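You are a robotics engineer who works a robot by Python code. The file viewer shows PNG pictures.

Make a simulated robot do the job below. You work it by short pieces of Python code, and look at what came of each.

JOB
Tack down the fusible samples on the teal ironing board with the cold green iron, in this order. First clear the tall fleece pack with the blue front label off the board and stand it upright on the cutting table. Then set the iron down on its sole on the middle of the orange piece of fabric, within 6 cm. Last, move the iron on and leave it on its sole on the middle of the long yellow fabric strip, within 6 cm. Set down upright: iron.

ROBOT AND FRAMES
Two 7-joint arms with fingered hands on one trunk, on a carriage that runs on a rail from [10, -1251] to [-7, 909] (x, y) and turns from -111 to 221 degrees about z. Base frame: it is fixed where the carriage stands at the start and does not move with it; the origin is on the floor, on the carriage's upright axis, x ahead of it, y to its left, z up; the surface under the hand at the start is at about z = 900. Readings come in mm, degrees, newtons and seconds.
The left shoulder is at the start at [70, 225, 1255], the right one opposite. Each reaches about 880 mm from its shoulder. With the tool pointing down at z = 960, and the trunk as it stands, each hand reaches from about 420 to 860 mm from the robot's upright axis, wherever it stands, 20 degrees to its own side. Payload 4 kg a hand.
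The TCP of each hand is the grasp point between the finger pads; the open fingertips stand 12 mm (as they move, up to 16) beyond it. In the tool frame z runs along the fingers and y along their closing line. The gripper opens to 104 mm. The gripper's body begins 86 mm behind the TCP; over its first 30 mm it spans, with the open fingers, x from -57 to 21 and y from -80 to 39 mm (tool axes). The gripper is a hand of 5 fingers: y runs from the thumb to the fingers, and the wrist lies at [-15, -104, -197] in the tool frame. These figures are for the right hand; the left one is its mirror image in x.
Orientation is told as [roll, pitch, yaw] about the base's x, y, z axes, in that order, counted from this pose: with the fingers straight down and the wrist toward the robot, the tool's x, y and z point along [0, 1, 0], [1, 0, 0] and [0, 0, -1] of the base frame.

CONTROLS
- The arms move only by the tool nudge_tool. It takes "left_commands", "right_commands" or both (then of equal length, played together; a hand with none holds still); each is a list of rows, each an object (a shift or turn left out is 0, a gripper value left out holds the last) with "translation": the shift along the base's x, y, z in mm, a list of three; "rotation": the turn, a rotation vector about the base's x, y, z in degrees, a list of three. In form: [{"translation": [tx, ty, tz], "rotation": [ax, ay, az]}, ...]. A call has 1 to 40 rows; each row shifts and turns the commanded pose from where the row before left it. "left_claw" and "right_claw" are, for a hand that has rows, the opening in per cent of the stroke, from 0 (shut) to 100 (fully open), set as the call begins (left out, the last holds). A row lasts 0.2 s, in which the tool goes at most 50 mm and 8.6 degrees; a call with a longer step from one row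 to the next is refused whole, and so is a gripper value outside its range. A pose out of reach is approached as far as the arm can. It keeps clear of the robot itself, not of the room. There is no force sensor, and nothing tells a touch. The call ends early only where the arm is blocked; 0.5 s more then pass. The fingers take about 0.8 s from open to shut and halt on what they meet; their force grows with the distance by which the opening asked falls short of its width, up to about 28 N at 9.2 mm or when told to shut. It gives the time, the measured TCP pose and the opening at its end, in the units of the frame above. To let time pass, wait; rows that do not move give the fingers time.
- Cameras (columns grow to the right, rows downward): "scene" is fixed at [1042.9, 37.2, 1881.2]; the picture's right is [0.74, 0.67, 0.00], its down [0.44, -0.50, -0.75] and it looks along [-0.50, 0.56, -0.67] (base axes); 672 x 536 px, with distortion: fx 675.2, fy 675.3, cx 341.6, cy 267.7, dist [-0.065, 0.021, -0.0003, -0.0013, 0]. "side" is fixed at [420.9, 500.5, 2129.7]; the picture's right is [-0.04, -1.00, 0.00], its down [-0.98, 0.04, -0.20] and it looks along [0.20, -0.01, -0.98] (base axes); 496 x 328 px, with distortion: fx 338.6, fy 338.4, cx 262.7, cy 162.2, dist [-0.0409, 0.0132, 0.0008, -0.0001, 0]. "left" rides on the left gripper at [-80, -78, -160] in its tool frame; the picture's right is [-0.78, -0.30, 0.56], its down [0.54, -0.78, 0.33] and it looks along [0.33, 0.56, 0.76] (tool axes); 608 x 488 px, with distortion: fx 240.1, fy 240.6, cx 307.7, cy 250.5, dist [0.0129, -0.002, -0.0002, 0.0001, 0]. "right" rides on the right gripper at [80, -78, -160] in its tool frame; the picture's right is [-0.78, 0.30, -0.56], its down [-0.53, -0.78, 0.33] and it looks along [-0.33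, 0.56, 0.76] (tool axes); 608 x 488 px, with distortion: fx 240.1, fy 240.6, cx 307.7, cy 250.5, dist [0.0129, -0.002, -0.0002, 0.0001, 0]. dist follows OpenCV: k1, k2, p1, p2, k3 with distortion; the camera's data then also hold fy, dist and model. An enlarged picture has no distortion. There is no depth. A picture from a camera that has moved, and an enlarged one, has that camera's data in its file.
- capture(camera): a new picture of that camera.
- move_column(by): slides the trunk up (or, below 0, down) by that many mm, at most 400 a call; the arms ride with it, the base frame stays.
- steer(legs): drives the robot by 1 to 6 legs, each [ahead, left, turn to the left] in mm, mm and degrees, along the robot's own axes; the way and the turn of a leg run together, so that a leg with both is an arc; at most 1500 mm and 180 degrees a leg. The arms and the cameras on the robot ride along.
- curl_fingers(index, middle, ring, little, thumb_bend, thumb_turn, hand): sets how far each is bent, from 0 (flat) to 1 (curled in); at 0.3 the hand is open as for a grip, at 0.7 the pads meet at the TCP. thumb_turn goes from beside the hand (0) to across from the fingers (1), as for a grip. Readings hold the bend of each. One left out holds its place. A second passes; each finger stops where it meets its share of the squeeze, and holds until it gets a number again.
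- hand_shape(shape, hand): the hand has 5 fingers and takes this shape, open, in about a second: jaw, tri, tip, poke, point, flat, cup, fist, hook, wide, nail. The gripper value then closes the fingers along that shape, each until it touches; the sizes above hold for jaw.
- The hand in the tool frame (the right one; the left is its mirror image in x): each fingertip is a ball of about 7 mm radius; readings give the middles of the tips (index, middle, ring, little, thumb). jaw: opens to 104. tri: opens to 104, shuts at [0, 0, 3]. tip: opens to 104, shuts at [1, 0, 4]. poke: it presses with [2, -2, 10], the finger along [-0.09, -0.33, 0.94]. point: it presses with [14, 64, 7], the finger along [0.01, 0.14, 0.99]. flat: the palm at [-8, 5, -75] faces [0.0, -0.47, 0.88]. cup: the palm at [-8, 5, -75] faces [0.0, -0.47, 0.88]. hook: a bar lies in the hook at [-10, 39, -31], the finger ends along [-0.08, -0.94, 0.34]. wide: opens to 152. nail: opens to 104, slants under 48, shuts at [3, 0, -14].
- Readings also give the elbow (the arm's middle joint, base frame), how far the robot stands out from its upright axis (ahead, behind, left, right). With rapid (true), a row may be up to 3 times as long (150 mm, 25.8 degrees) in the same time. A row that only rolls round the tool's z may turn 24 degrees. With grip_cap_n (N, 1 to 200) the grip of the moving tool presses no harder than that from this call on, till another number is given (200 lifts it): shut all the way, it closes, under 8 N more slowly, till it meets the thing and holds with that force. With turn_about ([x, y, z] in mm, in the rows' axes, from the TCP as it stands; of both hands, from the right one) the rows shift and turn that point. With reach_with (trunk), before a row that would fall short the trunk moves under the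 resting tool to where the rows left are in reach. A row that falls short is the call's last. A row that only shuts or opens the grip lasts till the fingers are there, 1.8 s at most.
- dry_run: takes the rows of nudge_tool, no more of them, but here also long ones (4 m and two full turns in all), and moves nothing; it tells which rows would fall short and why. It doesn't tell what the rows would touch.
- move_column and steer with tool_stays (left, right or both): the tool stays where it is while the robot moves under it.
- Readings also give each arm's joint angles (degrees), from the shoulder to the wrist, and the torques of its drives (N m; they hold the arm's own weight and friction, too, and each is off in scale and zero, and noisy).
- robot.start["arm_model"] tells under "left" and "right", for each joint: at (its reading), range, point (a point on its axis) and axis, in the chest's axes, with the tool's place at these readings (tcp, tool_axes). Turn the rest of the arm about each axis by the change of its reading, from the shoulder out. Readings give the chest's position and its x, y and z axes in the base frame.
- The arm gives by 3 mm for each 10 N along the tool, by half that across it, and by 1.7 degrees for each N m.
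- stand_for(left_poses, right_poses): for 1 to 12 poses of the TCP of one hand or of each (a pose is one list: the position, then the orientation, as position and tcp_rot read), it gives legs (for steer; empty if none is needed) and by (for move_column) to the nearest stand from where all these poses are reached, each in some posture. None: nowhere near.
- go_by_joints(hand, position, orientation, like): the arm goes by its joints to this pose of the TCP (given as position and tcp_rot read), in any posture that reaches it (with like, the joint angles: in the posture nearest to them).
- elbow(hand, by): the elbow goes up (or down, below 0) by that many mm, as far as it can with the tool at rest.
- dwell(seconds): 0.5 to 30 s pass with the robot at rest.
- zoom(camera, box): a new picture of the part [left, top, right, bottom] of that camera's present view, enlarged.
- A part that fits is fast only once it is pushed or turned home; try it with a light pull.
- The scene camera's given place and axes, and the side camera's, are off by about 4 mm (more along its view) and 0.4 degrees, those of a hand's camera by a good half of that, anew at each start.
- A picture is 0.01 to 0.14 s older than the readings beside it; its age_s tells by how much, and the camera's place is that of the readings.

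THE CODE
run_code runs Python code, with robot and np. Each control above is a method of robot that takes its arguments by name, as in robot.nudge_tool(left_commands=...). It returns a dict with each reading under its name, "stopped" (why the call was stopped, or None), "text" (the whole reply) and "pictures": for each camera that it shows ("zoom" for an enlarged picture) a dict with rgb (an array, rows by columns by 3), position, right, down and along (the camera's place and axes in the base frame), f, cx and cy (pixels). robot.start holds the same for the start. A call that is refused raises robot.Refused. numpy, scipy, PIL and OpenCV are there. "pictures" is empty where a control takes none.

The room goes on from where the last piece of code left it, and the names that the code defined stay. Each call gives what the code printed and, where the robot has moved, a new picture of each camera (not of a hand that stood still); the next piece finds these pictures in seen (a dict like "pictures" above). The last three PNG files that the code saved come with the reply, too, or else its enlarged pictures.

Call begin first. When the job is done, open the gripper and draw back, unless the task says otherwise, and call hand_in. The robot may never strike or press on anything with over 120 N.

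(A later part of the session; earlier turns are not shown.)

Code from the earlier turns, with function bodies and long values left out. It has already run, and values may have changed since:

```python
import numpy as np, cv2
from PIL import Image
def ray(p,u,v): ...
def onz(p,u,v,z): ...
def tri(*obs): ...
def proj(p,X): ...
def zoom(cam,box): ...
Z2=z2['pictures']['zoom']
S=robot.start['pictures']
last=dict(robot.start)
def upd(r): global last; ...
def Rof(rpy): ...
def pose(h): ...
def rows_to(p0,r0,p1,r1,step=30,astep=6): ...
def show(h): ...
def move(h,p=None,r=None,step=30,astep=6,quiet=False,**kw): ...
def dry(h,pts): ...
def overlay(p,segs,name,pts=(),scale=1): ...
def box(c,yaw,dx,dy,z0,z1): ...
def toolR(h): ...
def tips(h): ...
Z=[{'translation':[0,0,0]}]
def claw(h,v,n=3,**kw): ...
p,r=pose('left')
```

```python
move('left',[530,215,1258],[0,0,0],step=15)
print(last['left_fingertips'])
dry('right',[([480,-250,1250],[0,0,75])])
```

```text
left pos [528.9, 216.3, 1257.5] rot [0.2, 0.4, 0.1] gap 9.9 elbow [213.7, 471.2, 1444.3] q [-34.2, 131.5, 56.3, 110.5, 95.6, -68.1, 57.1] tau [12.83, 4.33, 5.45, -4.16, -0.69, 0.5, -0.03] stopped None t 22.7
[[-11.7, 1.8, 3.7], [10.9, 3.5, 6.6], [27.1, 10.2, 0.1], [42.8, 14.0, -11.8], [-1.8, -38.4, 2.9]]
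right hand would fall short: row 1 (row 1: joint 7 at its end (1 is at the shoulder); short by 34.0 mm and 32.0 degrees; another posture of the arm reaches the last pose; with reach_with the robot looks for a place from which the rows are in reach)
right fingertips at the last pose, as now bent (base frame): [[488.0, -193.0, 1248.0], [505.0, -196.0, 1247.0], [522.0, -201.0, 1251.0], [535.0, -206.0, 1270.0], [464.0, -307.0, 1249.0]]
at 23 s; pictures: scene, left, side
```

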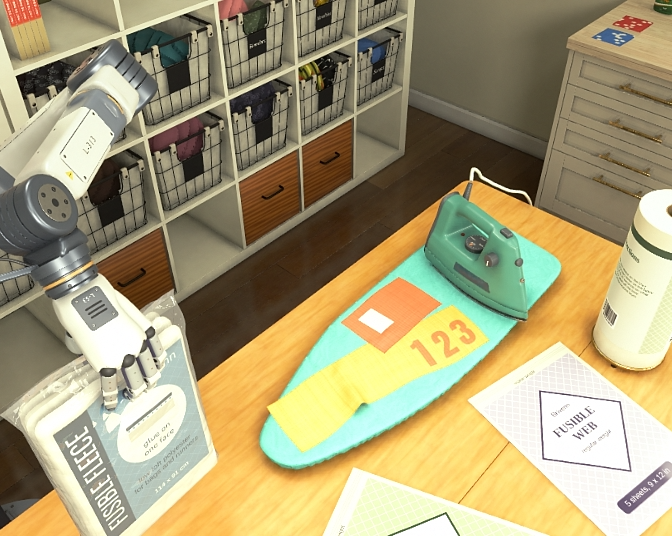

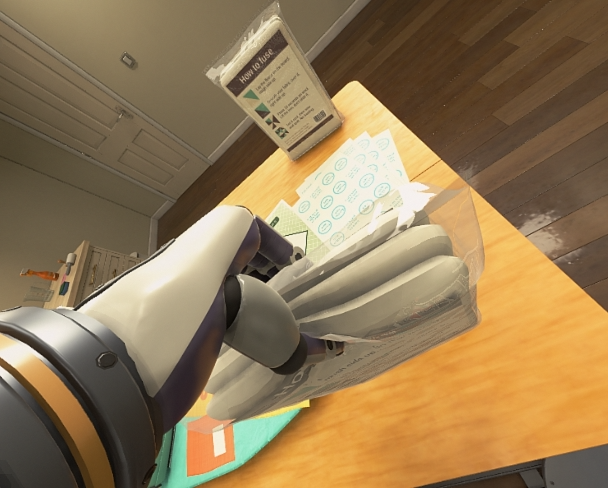

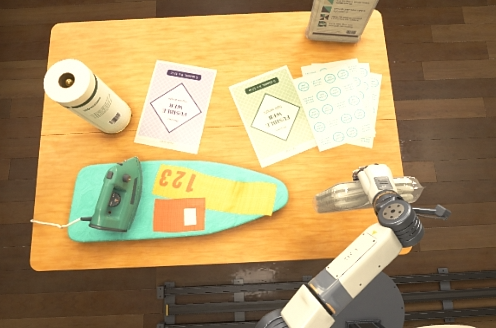

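```python
SC_free=seen['scene'];SD_free=seen['side']
Zf1=zoom('scene',[250,230,510,480]);Zf2=zoom('side',[140,150,290,245])
for pp,rr in (([600,-200,1150],[50,0,30]),([600,-200,1150],[70,0,20]),([600,-200,1150],[30,0,50]),([600,-200,1150],[60,-20,40])):
    print(pp,rr); dry('right',[(pp,rr)])
```

```text
[600, -200, 1150] [50, 0, 30]
every row is in reach
right fingertips at the last pose, as now bent (base frame): [[646.0, -166.0, 1153.0], [652.0, -174.0, 1140.0], [659.0, -186.0, 1129.0], [670.0, -208.0, 1130.0], [547.0, -229.0, 1150.0]]
[600, -200, 1150] [70, 0, 20]
every row is in reach
right fingertips at the last pose, as now bent (base frame): [[652.0, -176.0, 1155.0], [655.0, -180.0, 1139.0], [658.0, -189.0, 1124.0], [664.0, -211.0, 1117.0], [543.0, -219.0, 1150.0]]
[600, -200, 1150] [30, 0, 50]
right hand would fall short: row 1 (row 1: joint 7 at its end (1 is at the shoulder); short by 53.0 mm and 14.0 degrees; another posture of the arm reaches the last pose; with reach_with the robot looks for a place from which the rows are in reach)
right fingertips at the last pose, as now bent (base frame): [[631.0, -152.0, 1151.0], [643.0, -160.0, 1142.0], [656.0, -171.0, 1137.0], [672.0, -187.0, 1146.0], [560.0, -245.0, 1149.0]]
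[600, -200, 1150] [60, -20, 40]
right hand would fall short: row 1 (row 1: joint 7 at its end (1 is at the shoulder); short by 50.0 mm and 18.0 degrees; another posture of the arm reaches the last pose; with reach_with the robot looks for a place from which the rows are in reach)
right fingertips at the last pose, as now bent (base frame): [[636.0, -162.0, 1174.0], [646.0, -164.0, 1160.0], [657.0, -170.0, 1148.0], [672.0, -189.0, 1144.0], [556.0, -234.0, 1130.0]]
at 23 s; pictures: scene, side, 040_zoom.png, 041_zoom.png
```

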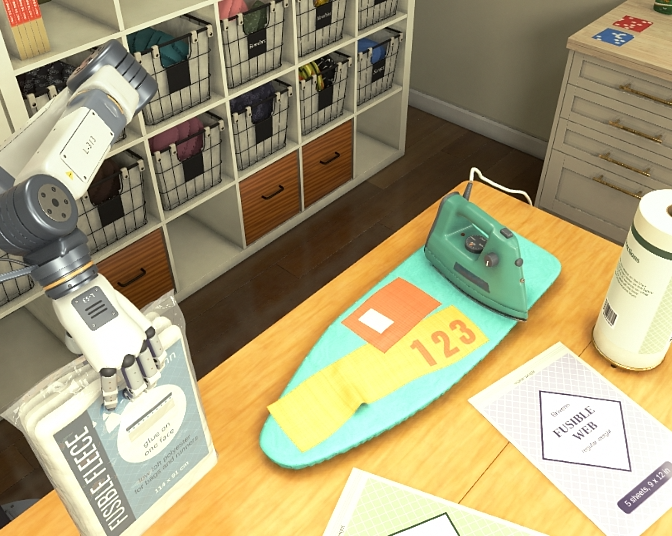

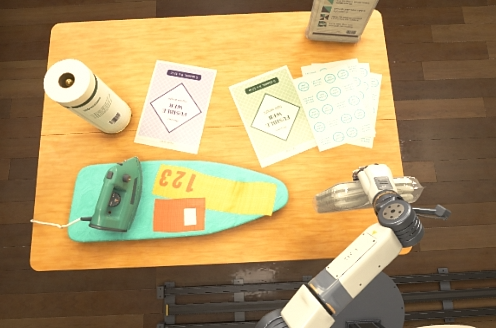

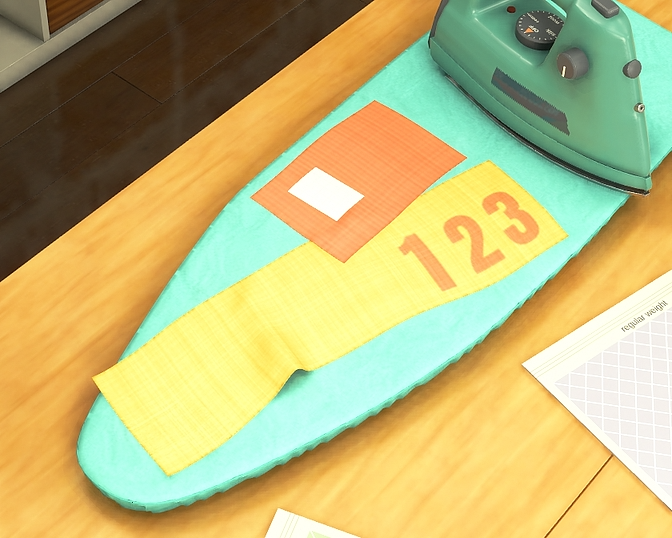

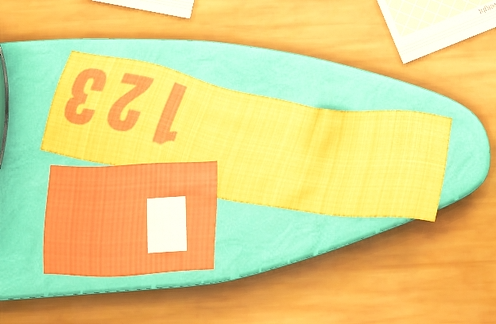

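```python
move('right',[600,-220,1150],[70,0,20],step=30,astep=6)
```

```text
right pos [601.0, -220.3, 1150.4] rot [70.2, -0.2, 20.2] gap 103.4 elbow [257.0, -494.3, 1160.6] q [60.1, 55.3, -51.3, 76.9, -42.5, 61.4, -173.1] tau [16.25, 6.03, 6.96, 3.39, 0.89, -0.39, -0.01] stopped None t 25.8
at 26 s; pictures: scene, right, side
```

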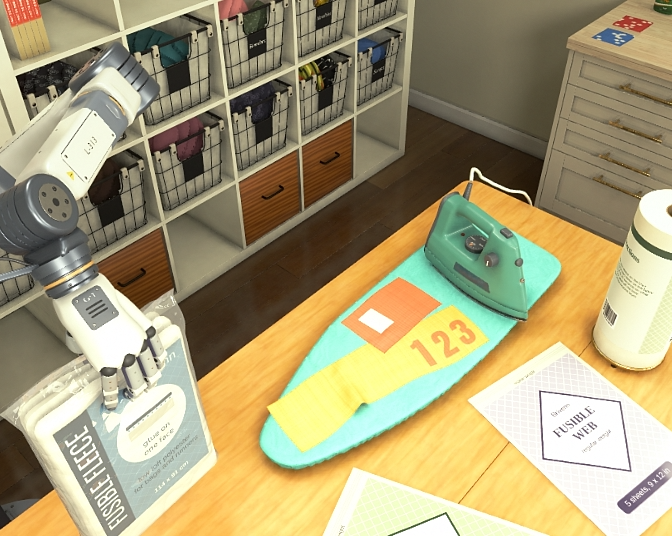

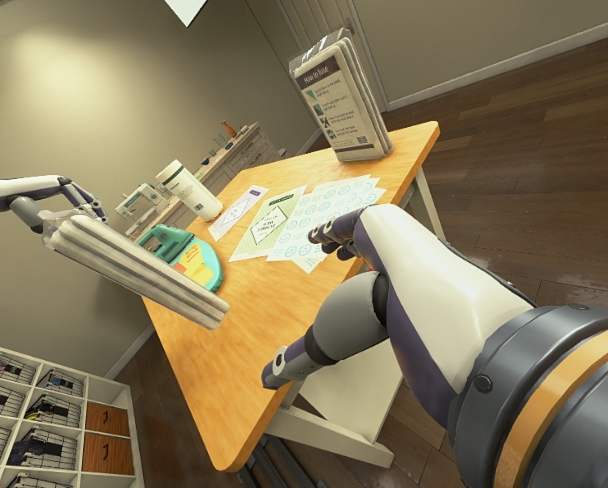

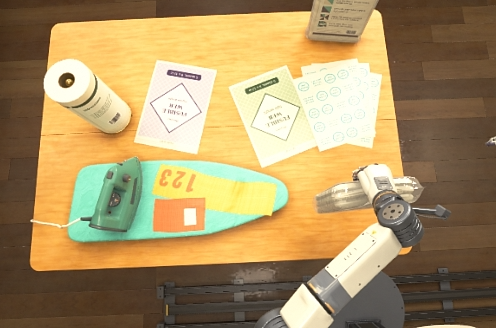

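```python
def rect(p,o,ex,ey,xr,yr,name=None,s=2.0,grid=50,marks=()):
    # orthographic resample of plane o + a*ex + b*ey ; a in xr, b in yr (b up)
    o=np.array(o,float);ex=np.array(ex,float);ey=np.array(ey,float)
    a=np.arange(xr[0],xr[1],1/s);b=np.arange(yr[1],yr[0],-1/s)
    A,Bb=np.meshgrid(a,b)
    X=o+A.reshape(-1,1)*ex+Bb.reshape(-1,1)*ey
    P=proj(p,X).reshape(A.shape+(2,)).astype(np.float32)
    im=cv2.remap(np.ascontiguousarray(p['rgb']),P[...,0],P[...,1],cv2.INTER_CUBIC)
    ov=im.copy()
    for g in np.arange(np.ceil(xr[0]/grid)*grid,xr[1],grid):
        x=int(round((g-xr[0])*s));cv2.line(ov,(x,0),(x,im.shape[0]),(0,0,255),1);cv2.putText(im,str(int(g)),(x+2,12),0,0.4,(255,0,0),1);cv2.putText(ov,str(int(g)),(x+2,12),0,0.4,(255,0,0),1)
    for g in np.arange(np.ceil(yr[0]/grid)*grid,yr[1],grid):
        y=int(round((yr[1]-g)*s));cv2.line(ov,(0,y),(im.shape[1],y),(0,0,255),1);cv2.putText(im,str(int(g)),(2,y-2),0,0.4,(255,0,0),1);cv2.putText(ov,str(int(g)),(2,y-2),0,0.4,(255,0,0),1)
    im=cv2.addWeighted(im,0.6,ov,0.4,0)
    for m in marks:
        cv2.circle(im,(int(round((m[0]-xr[0])*s)),int(round((yr[1]-m[1])*s))),4,(255,0,255),1)
    if name: Image.fromarray(im).save(name)
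    return im
zr=zoom('right',[20,160,260,370])
print(zr['position'])
rect(zr,[0,112,0],[1,0,0],[0,0,1],(400,660),(880,1360),'a.png')
zs=zoom('side',[300,150,440,240])
Image.fromarray(zs['rgb']).save('b.png')
zc=zoom('scene',[0,280,240,536])
Image.fromarray(zc['rgb']).save('c.png')
```

```text
[ 566.9 -361.5 1281.3]
at 26 s; pictures: a.png, b.png, c.png
```

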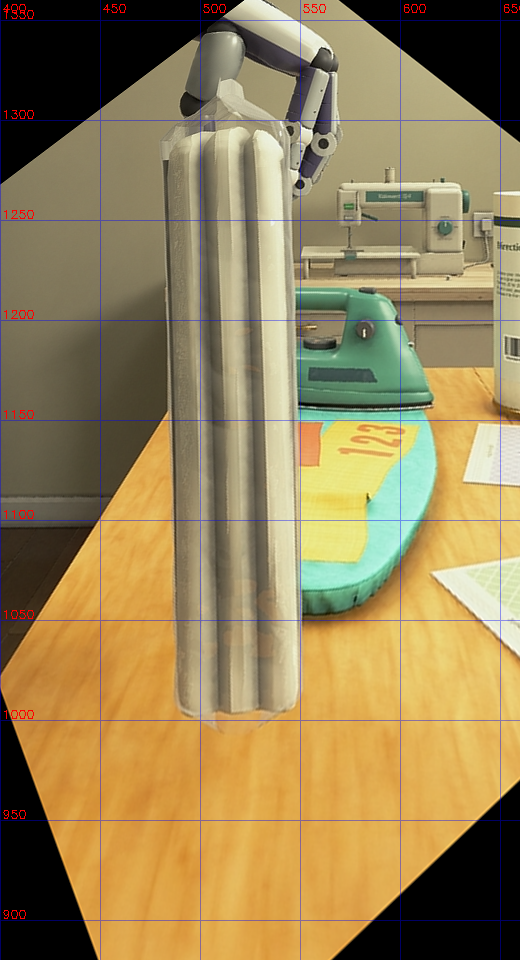

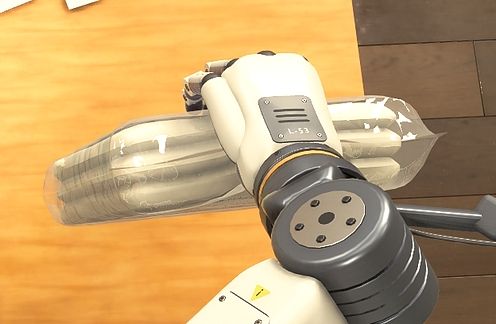

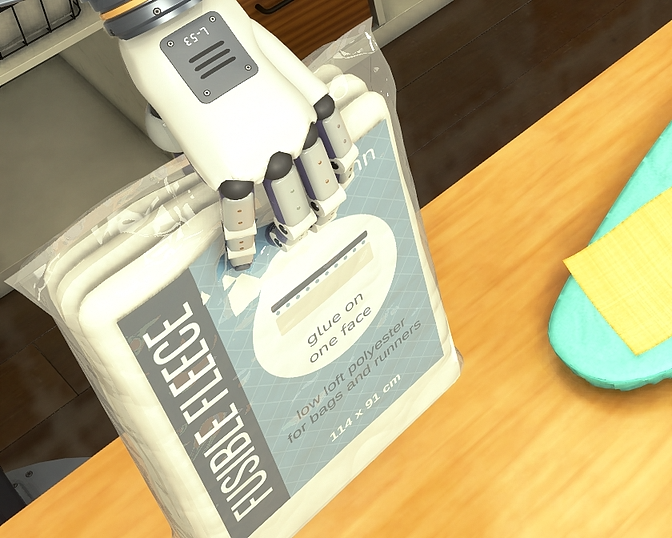

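```python
yaw=np.radians(4)
rect(zc,[540+0,215,0],[-np.sin(yaw),np.cos(yaw),0],[0,0,1],(-150,150),(940,1340),'a.png')
rect(Z2,[574,578,0],[-np.sin(np.radians(6.5)),np.cos(np.radians(6.5)),0],[0,0,1],(-150,150),(880,1280),'b.png')
```

```text
at 26 s; pictures: a.png, b.png
```

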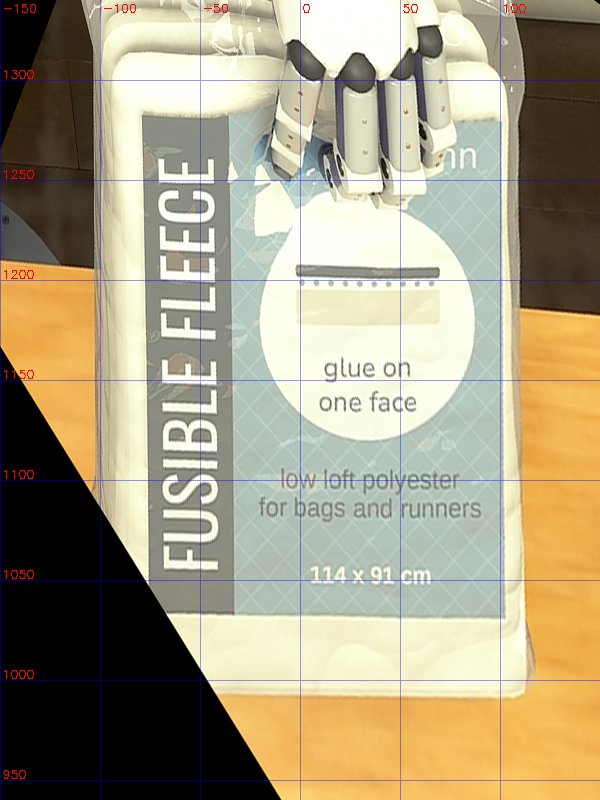

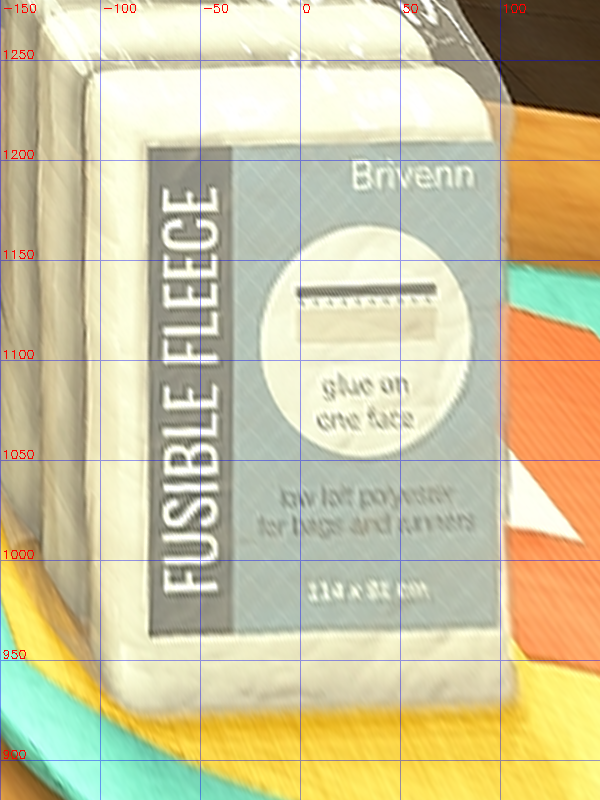

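```python
move('left',[535,215,1180],[0,1.4,0],step=12)
zr=zoom('right',[20,190,300,400])
rect(zr,[0,112,0],[1,0,0],[0,0,1],(400,660),(860,1300),'a.png')
```

```text
left pos [536.2, 214.2, 1178.7] rot [0.3, 1.0, 0.2] gap 9.9 elbow [230.7, 473.4, 1421.8] q [-40.5, 130.8, 51.7, 115.6, 85.8, -61.3, 64.5] tau [13.01, 4.46, 5.98, -4.04, -0.75, 0.43, -0.01] stopped None t 27.7
at 28 s; pictures: scene, left, side, a.png
```

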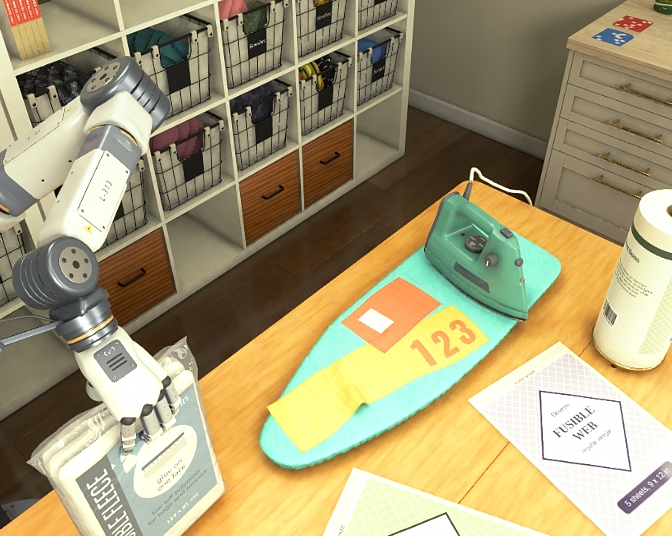

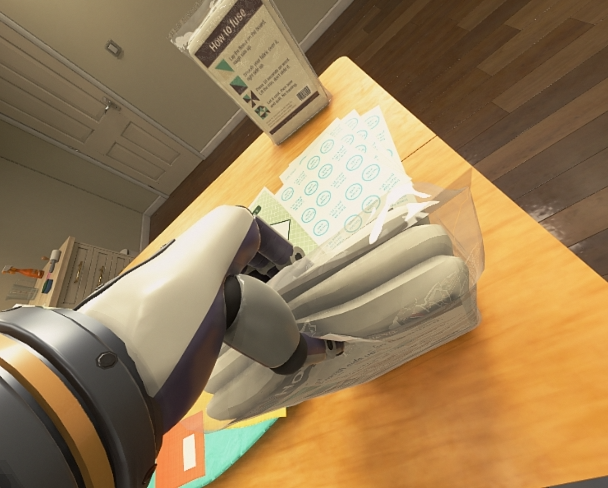

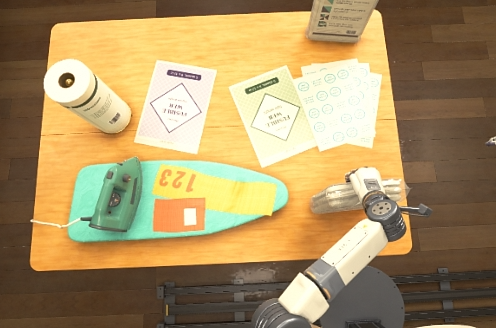

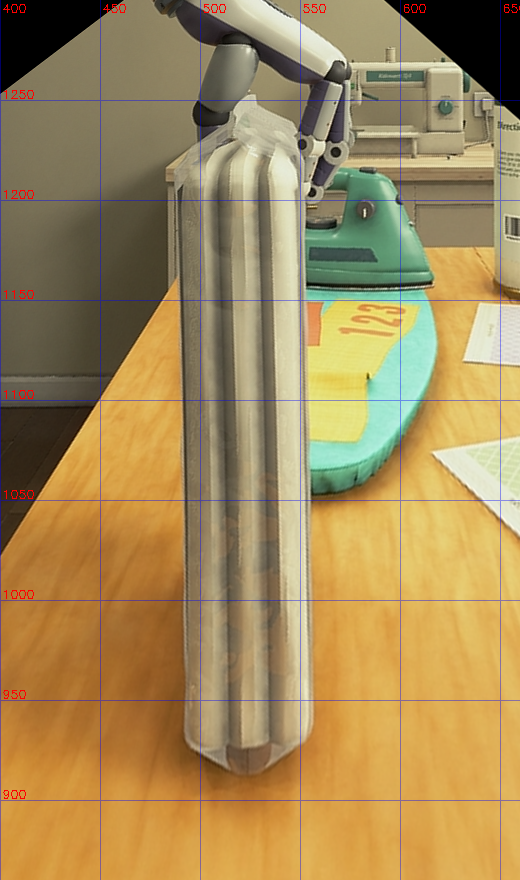

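```python
ims=[]
for dz in (7,5,3):
    r=upd(robot.nudge_tool(left_commands=[{'translation':[0,0,-dz/2]}]*2+Z))
    show('left'); print(r['left_fingertips'])
    zr=zoom('right',[150,290,270,390])
    ims.append(rect(zr,[0,112,0],[1,0,0],[0,0,1],(470,580),(870,990),s=3,grid=10))
Image.fromarray(np.hstack(ims)).save('a.png')
```

```text
left pos [536.4, 215.4, 1172.2] rot [0.3, 1.0, 0.2] gap 9.9 elbow [231.4, 472.6, 1422.0] q [-41.0, 130.8, 51.2, 116.0, 84.8, -60.6, 65.2] tau [13.05, 4.1, 5.4, -4.43, -0.84, 0.4, 0.04] stopped None t 29.0
[[-11.7, 1.8, 3.7], [10.9, 3.5, 6.6], [27.1, 10.2, 0.1], [42.8, 14.0, -11.8], [-1.8, -38.4, 2.9]]
left pos [536.4, 215.7, 1167.5] rot [0.3, 1.0, 0.2] gap 9.9 elbow [231.4, 472.6, 1420.7] q [-41.3, 130.7, 50.9, 116.4, 84.2, -60.2, 65.8] tau [13.73, 4.34, 5.61, -3.13, -0.78, 0.4, 0.03] stopped None t 29.8
[[-11.7, 1.8, 3.7], [10.9, 3.5, 6.6], [27.1, 10.2, 0.1], [42.8, 14.0, -11.8], [-1.8, -38.4, 2.9]]
left pos [535.7, 214.1, 1164.7] rot [0.2, 1.0, 0.1] gap 9.9 elbow [235.6, 472.4, 1414.9] q [-42.8, 130.1, 52.1, 116.6, 82.9, -60.9, 66.2] tau [12.77, 3.87, 5.76, -3.64, -0.73, 0.4, 0.02] stopped None t 31.0
[[-11.7, 1.8, 3.7], [10.9, 3.5, 6.6], [27.1, 10.2, 0.1], [42.8, 14.0, -11.8], [-1.8, -38.4, 2.9]]
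at 31 s; pictures: scene, left, side, a.png
```

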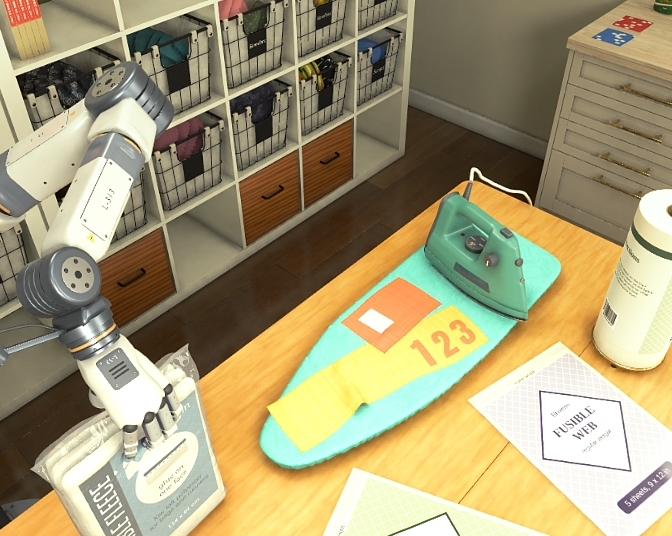

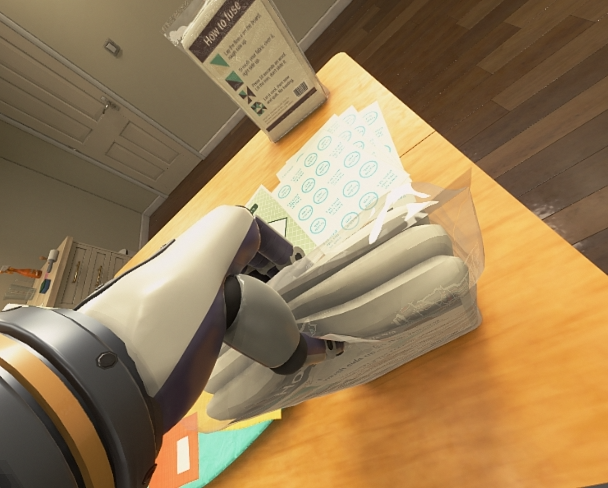

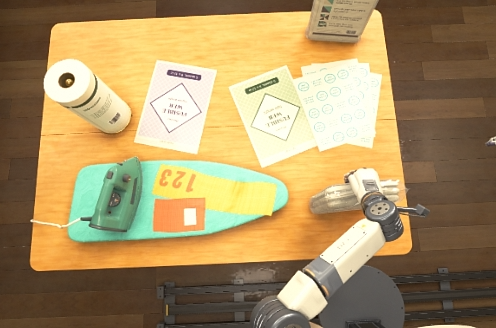

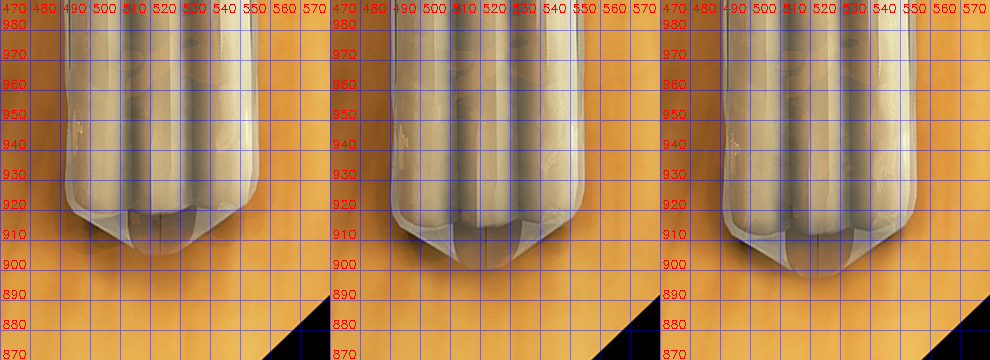

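```python
ims=ims[-1:]
for dz in (3,3):
    r=upd(robot.nudge_tool(left_commands=[{'translation':[0,0,-dz/2]}]*2+Z))
    show('left'); print(r['left_fingertips'])
    zr=zoom('right',[150,290,270,390])
    ims.append(rect(zr,[0,112,0],[1,0,0],[0,0,1],(470,580),(870,990),s=3,grid=10))
Image.fromarray(np.hstack(ims)).save('a.png')
```

```text
left pos [536.0, 213.3, 1163.9] rot [0.1, 1.0, 0.1] gap 9.9 elbow [236.2, 476.7, 1415.7] q [-43.0, 130.2, 52.0, 116.8, 82.6, -60.7, 66.5] tau [11.58, 5.02, 5.01, -3.1, -0.51, 0.19, 0.03] stopped None t 31.7
[[-11.7, 1.8, 3.7], [10.9, 3.5, 6.6], [27.1, 10.2, 0.1], [42.8, 14.0, -11.8], [-1.8, -38.4, 2.9]]
left pos [537.6, 213.0, 1161.0] rot [0.1, 1.1, 0.0] gap 9.9 elbow [238.8, 474.5, 1414.1] q [-43.2, 130.2, 51.8, 116.8, 82.4, -60.4, 66.7] tau [11.24, 4.87, 4.35, -2.55, -0.35, 0.27, 0.01] stopped None t 32.6
[[-11.7, 1.8, 3.7], [10.9, 3.5, 6.6], [27.1, 10.2, 0.1], [42.8, 14.0, -11.8], [-1.8, -38.4, 2.9]]
at 33 s; pictures: scene, left, side, a.png
```

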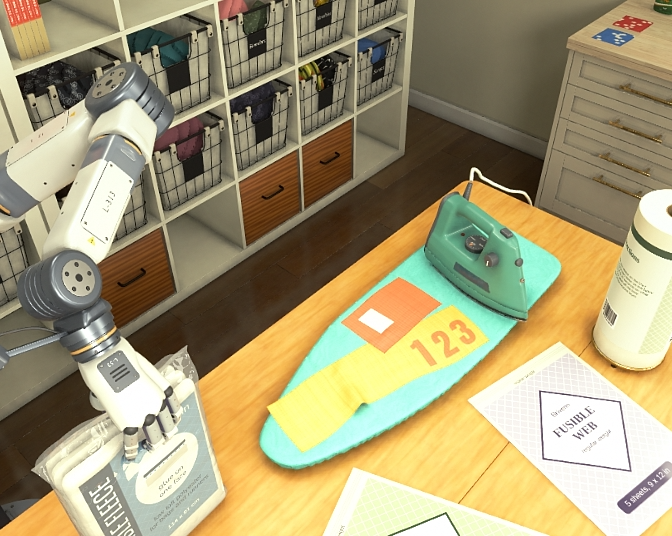

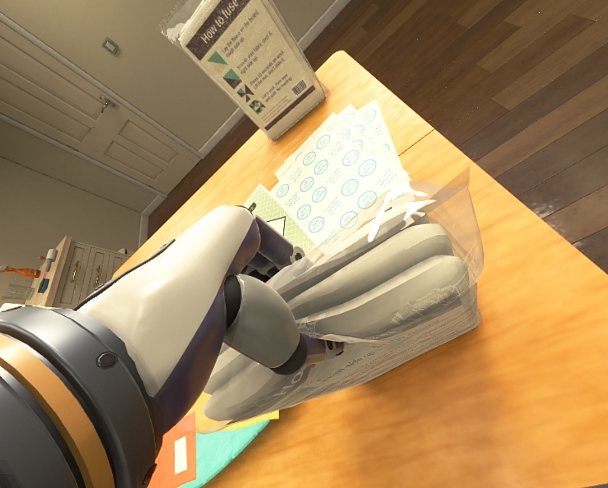

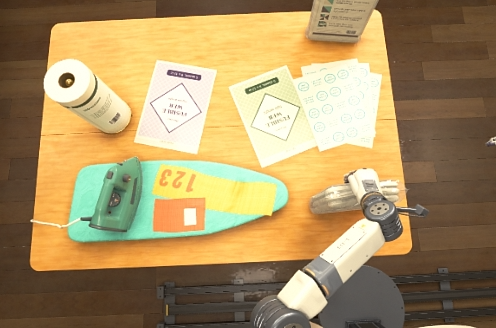

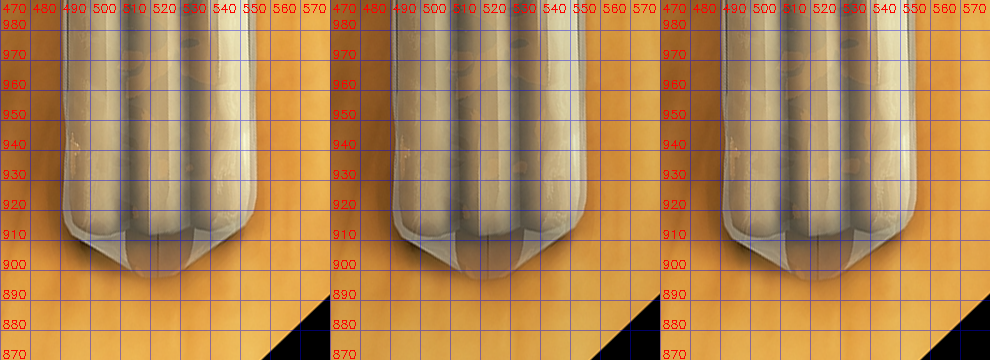

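```python
b=last['left_bend'];print(b)
def curl(h,**kw):
    r=upd(robot.curl_fingers(hand=h,**kw));print('gap',r[h+'_finger_gap'],'bend',r[h+'_bend'],'tips',r[h+'_fingertips'],r['stopped']);return r
r=curl('left',index=b[0]-0.07,middle=b[1]-0.07,ring=b[2]-0.05,little=b[3]-0.04,thumb_bend=b[4]-0.05)
zr=zoom('right',[20,190,300,400])
rect(zr,[0,112,0],[1,0,0],[0,0,1],(400,660),(860,1300),'a.png')
```

```text
[0.69, 0.7, 0.69, 0.66, 0.55, 0.99]
gap 53.7 bend [0.54, 0.59, 0.61, 0.6, 0.48, 1.0] tips [[-8.3, 24.0, 6.9], [11.2, 19.7, 5.1], [27.9, 17.6, 1.3], [43.3, 21.0, -11.2], [1.1, -43.7, 3.2]] None
at 34 s; pictures: scene, left, side, a.png
```

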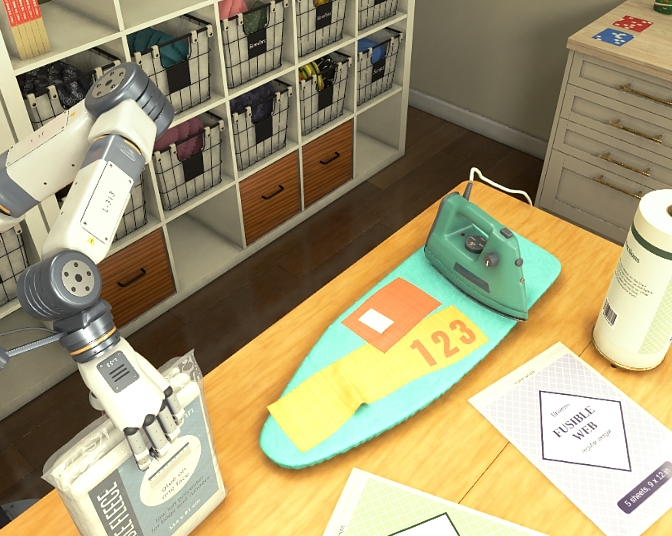

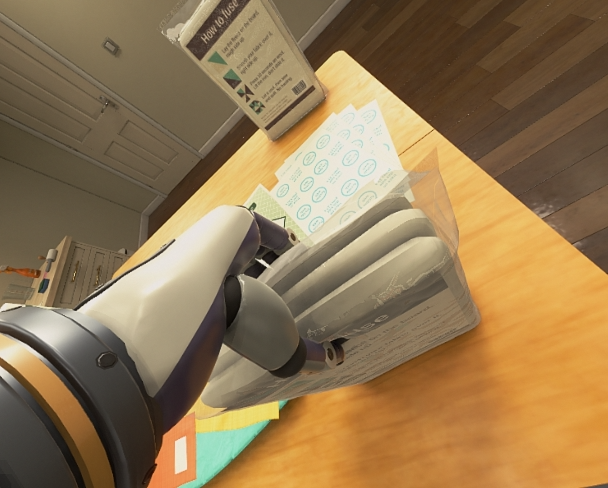

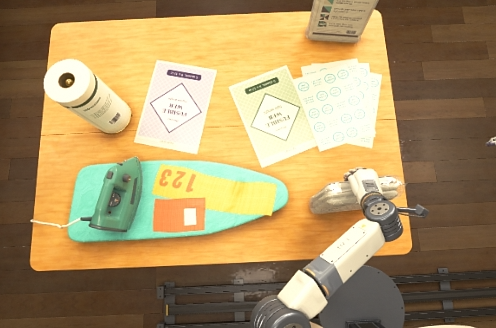

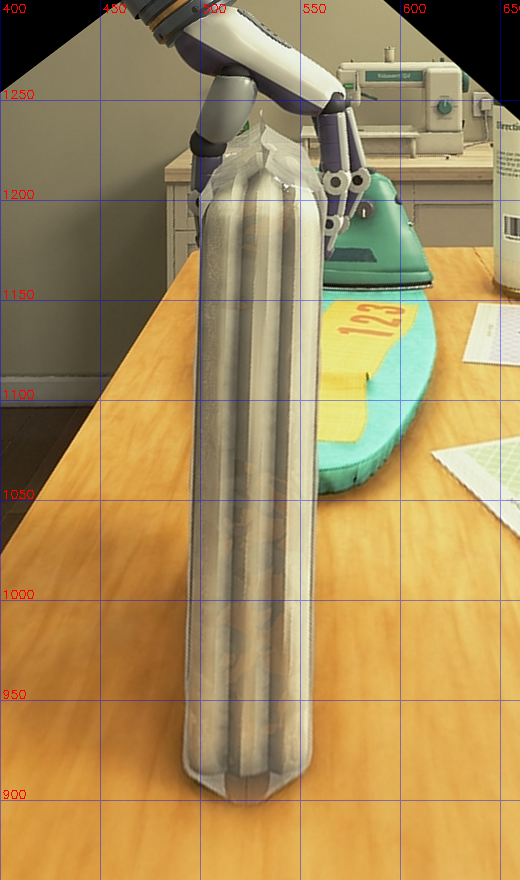

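```python
r=curl('left',index=0.52,middle=0.56,ring=0.58,little=0.57,thumb_bend=0.36)
r=curl('left',index=0.4,middle=0.4,ring=0.4,little=0.4,thumb_bend=0.22)
zr=zoom('right',[20,190,300,400])
rect(zr,[0,112,0],[1,0,0],[0,0,1],(400,660),(860,1300),'a.png')
```

```text
gap 68.4 bend [0.51, 0.56, 0.57, 0.56, 0.38, 1.0] tips [[-5.0, 31.5, 3.9], [10.5, 25.5, 3.9], [28.1, 23.9, 0.2], [43.6, 28.1, -12.3], [5.6, -50.9, 1.7]] None
gap 96.1 bend [0.4, 0.4, 0.4, 0.52, 0.3, 1.0] tips [[-6.5, 45.5, 4.0], [11.1, 45.7, 3.6], [27.3, 45.9, -0.2], [40.1, 34.0, -11.4], [8.3, -63.7, -0.8]] None
at 36 s; pictures: scene, left, side, a.png
```

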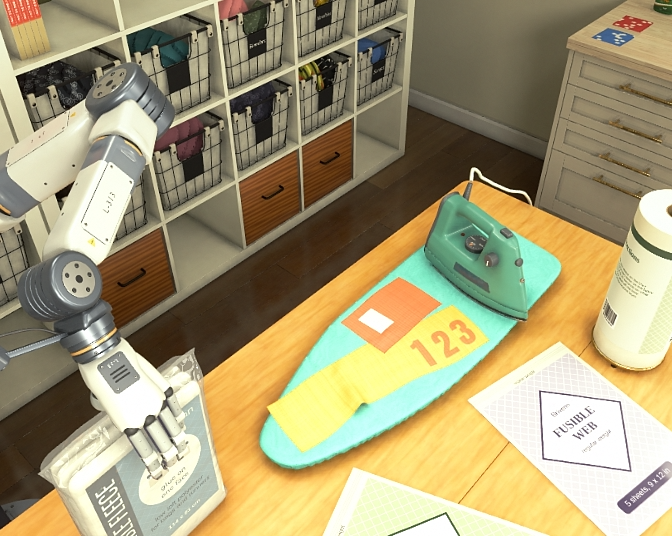

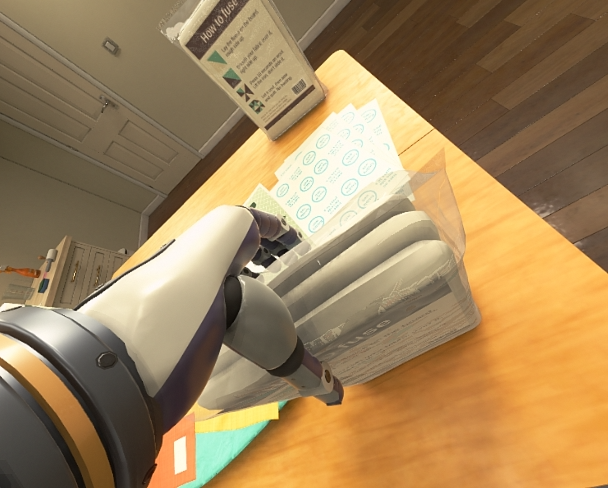

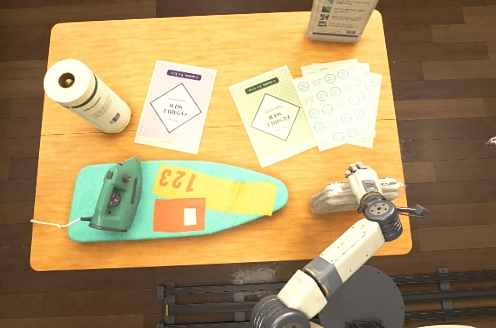

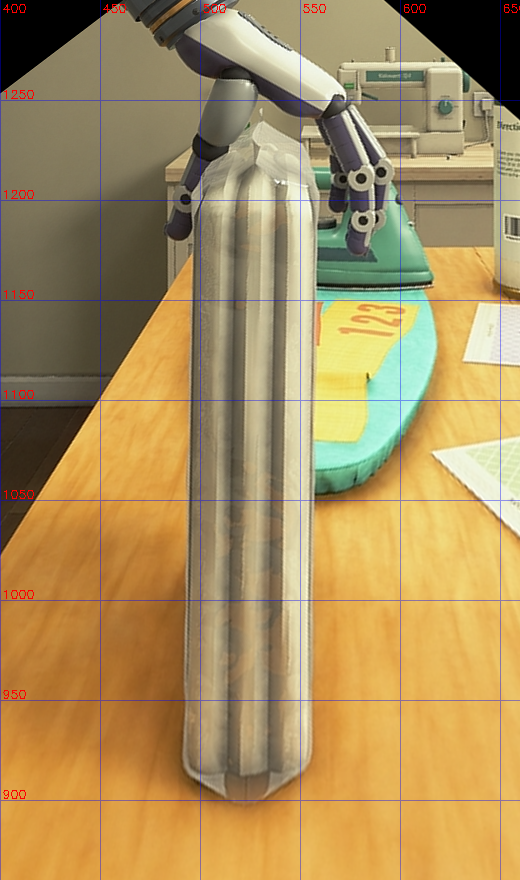

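```python
r=curl('left',index=0.3,middle=0.3,ring=0.3,little=0.3,thumb_bend=0.22)
p,rr=pose('left')
move('left',p+[-6,0,30],rr,step=8)
move('left',p+[-8,0,160],[0,0,0],step=20)
zr=zoom('right',[20,190,300,400])
rect(zr,[0,112,0],[1,0,0],[0,0,1],(400,660),(860,1300),'a.png')
```

```text
gap 103.5 bend [0.34, 0.3, 0.3, 0.38, 0.27, 1.0] tips [[-5.4, 53.2, 3.9], [10.3, 58.9, 4.6], [27.1, 60.3, 0.0], [42.0, 51.9, -16.8], [9.1, -64.7, -1.8]] None
left pos [530.5, 214.5, 1187.1] rot [0.2, 1.1, 0.0] gap 107.0 elbow [228.4, 473.3, 1426.4] q [-39.9, 130.0, 52.9, 116.3, 86.6, -62.8, 64.1] tau [12.82, 3.89, 5.34, -3.35, -0.58, 0.33, -0.07] stopped None t 38.7
left pos [525.8, 216.4, 1319.3] rot [-0.2, 0.0, 0.1] gap 107.0 elbow [203.1, 459.8, 1459.7] q [-30.7, 133.2, 59.9, 104.0, 102.0, -73.6, 51.7] tau [11.83, 4.33, 4.7, -4.23, -0.72, 0.53, 0.1] stopped None t 40.5
at 41 s; pictures: scene, left, side, a.png
```

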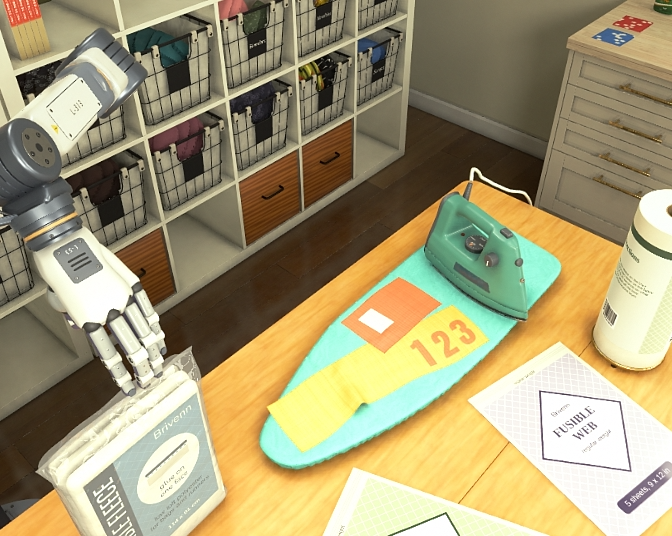

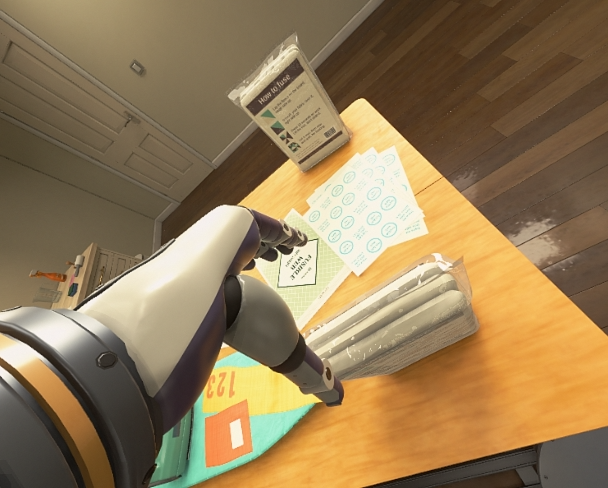

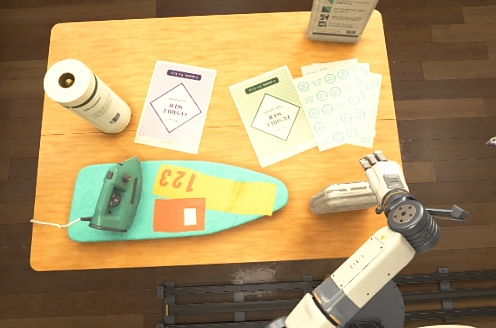

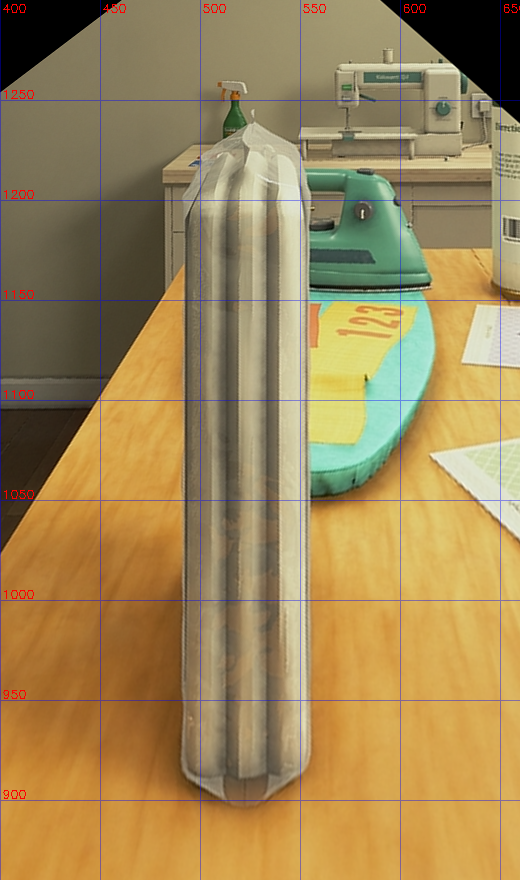

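```python
sc=S['scene']
for uv in ((95,357),(405,152),(0,420),(540,205),(410,103)): print(uv,onz(sc,*uv,0).round())
move('right',[450,-260,1340],[0,0,0],step=30,astep=6)
robot.hand_shape(shape='jaw',hand='left')
move('left',[480,300,1340],[0,0,0])
print(last['stands out'],last['chest position'])
ps=[[545,990,1070,0,0,76],[545,990,1200,0,0,76],[490,800,1070,0,0,76],[575,680,1070,0,0,76],[575,680,1250,0,0,76]]
print(robot.stand_for(left_poses=ps)['text'])
print(robot.stand_for(right_poses=ps)['text'])
```

```text
(95, 357) [-707.  636.    0.]
(405, 152) [-717. 2496.    0.]
(0, 420) [-706.  258.    0.]
(540, 205) [  39. 2557.    0.]
(410, 103) [-1020.  2935.     0.]
right pos [451.7, -263.0, 1340.2] rot [0.0, 0.1, -0.2] gap 103.4 elbow [242.2, -506.6, 1338.8] q [114.2, 58.7, -63.2, 112.5, -90.2, 107.3, -127.6] tau [11.06, -2.1, 4.66, -1.44, -0.8, -0.59, 0.0] stopped None t 43.7
left pos [479.8, 300.0, 1338.8] rot [-0.1, 0.1, 0.0] gap 101.0 elbow [150.5, 512.2, 1418.7] q [-23.3, 119.6, 59.5, 107.0, 102.5, -82.1, 42.0] tau [8.73, 8.1, 4.82, -4.27, -0.5, 0.57, -0.02] stopped None t 46.0
[555.0, 228.0, 1130.0, 1472.0] [0.2, -0.2, 1255.2]
legs: [[-2.9, 382.4, 0.0]]
by: 0.0
legs: [[-5.2, 682.4, 0.0], [0.0, 0.0, 30.0]]
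by: 0.0
at 46 s; pictures: scene, right, left, side
```

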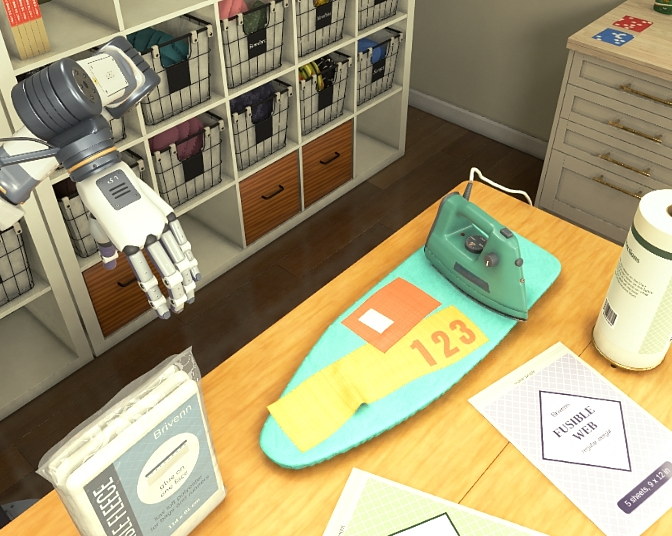

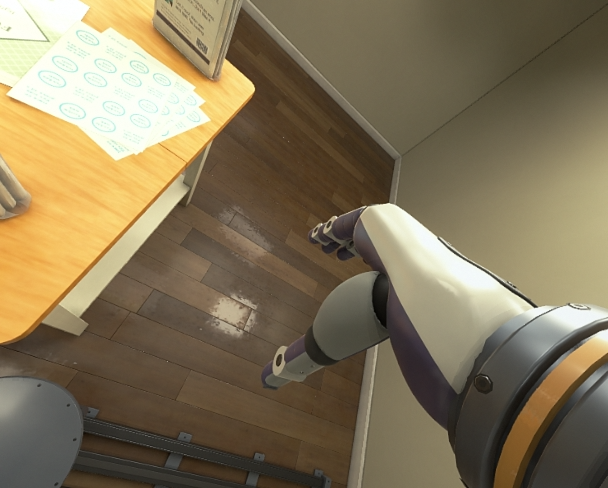

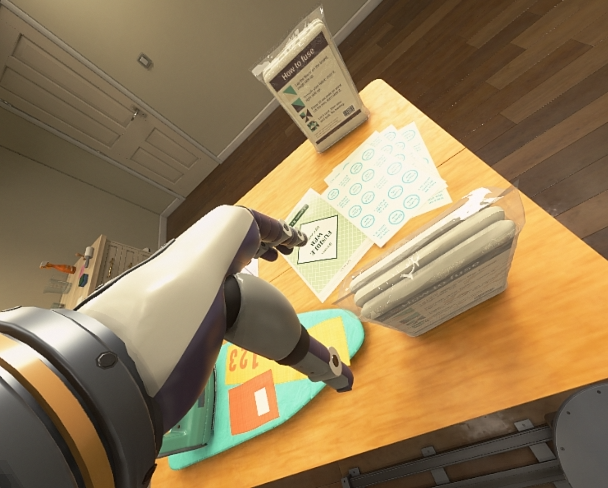

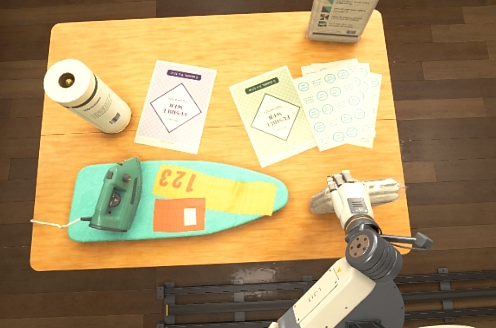

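```python
r=upd(robot.steer(legs=[[-4,500,0]]));print(r['text'])
dry('left',[([480,850,1300],[0,0,60]),([545,990,1250],[0,0,76]),([545,990,1070],[0,0,76]),([545,990,1130],[0,0,76]),([490,800,1130],[0,0,76]),([490,800,1070],[0,0,76]),([575,680,1070],[0,0,76])])
```

```text
clock: 49.7
left_position: [474.6, 800.5, 1338.5]
left_tcp_rot: [0.0, 0.2, 0.0]
left_finger_gap: 101.0
left_shape: jaw
left_bend: [0.31, 0.3, 0.3, 0.3, 0.32, 0.97]
left_fingertips: [[-6.0, 56.3, 3.3], [10.3, 58.9, 4.6], [27.1, 60.3, 0.0], [43.0, 58.2, -19.2], [-0.2, -58.9, 1.8]]
left_joint angles: [-23.3, 119.6, 59.5, 107.0, 102.5, -82.1, 42.0]
left_joint torques: [9.3, 8.22, 5.02, -4.14, -0.57, 0.54, -0.05]
left_elbow: [149.1, 1016.1, 1416.0]
right_position: [447.7, 238.6, 1339.6]
right_tcp_rot: [0.0, 0.1, -0.4]
right_finger_gap: 103.4
right_shape: jaw
right_bend: [0.3, 0.3, 0.3, 0.3, 0.3, 0.97]
right_fingertips: [[6.2, 57.4, 2.8], [-10.5, 59.3, 3.9], [-28.5, 59.4, -0.1], [-43.0, 56.6, -19.0], [0.1, -59.1, 2.2]]
right_joint angles: [114.1, 58.8, -63.2, 112.7, -90.3, 107.3, -127.5]
right_joint torques: [11.91, -2.66, 4.46, -1.74, -0.74, -0.49, 0.05]
right_elbow: [234.7, -8.0, 1340.8]
trunk travel left (down, up): [-749.0, 191.0]
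robot x, y, heading: [-3.3, 503.9, -0.1]
stands out: [556.0, 228.0, 628.0, 1974.0]
chest position: [-3.5, 502.0, 1254.6]
chest axes: [[1.0, -0.0009, -0.0003], [0.0009, 1.0, 0.0005], [0.0003, -0.0005, 1.0]]
left hand would fall short: row 7 (row 7: joint 1, 2 at its end (1 is at the shoulder); short by 65.0 mm and 0.0 degrees; another posture of the arm reaches the last pose; with reach_with the robot looks for a place from which the rows are in reach)
left fingertips at the last pose, as now bent (base frame): [[595.0, 734.0, 1068.0], [579.0, 740.0, 1067.0], [564.0, 745.0, 1071.0], [548.0, 747.0, 1090.0], [561.0, 623.0, 1068.0]]
at 50 s; pictures: scene, right, left, side
```

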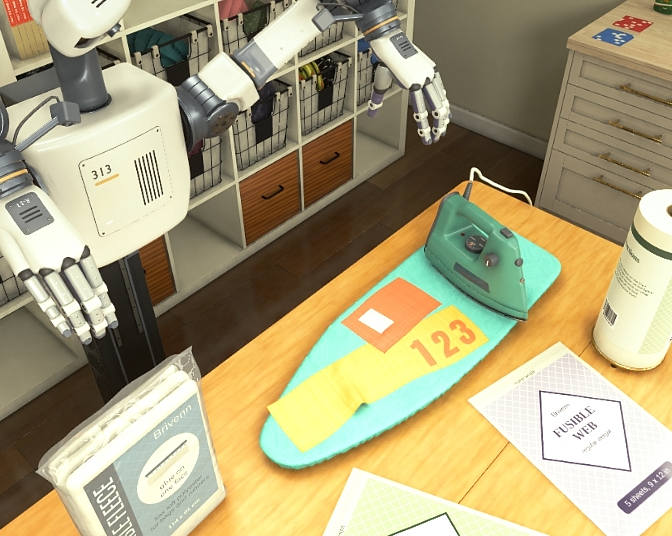

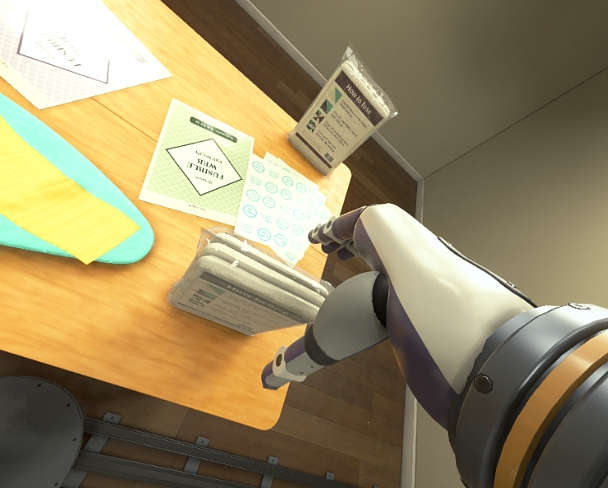

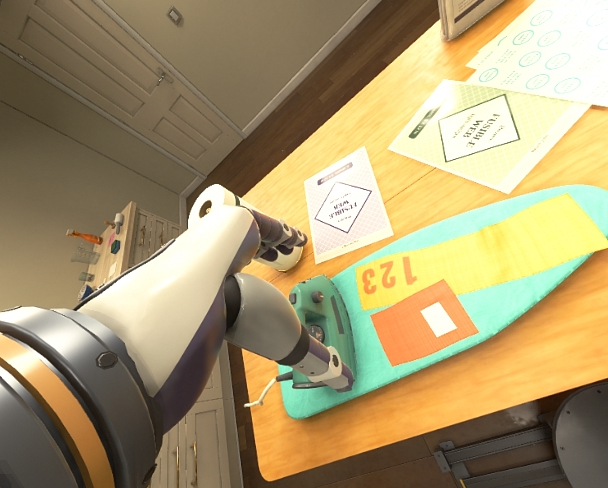

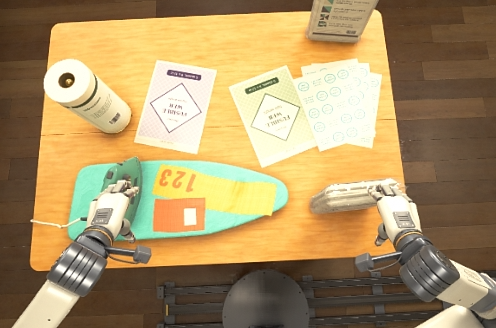

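```python
LA=seen['left']; LAz=zoom('left',[230,250,410,430])
move('left',[520,900,1220],[0,0,70])
LB=robot.capture(camera='left')['pictures']['left']
print(proj(LB,[[470,1010,1080],[704,950,937],[470,960,930],[613,977,1087]]))
```

```text
left pos [521.2, 902.2, 1219.8] rot [0.2, 0.1, 70.0] gap 101.0 elbow [205.4, 982.1, 1437.2] q [-33.1, 129.4, 41.8, 102.5, 86.3, -95.3, 105.6] tau [12.7, 7.29, 5.4, -3.14, -0.89, -0.15, -0.03] stopped None t 52.5
[[301.39463714 289.64792186]
 [452.81968029 227.56105703]
 [361.0940576  323.28250692]
 [376.35434383 225.88601107]]
at 53 s; pictures: scene, left, side, 088_zoom.png
```

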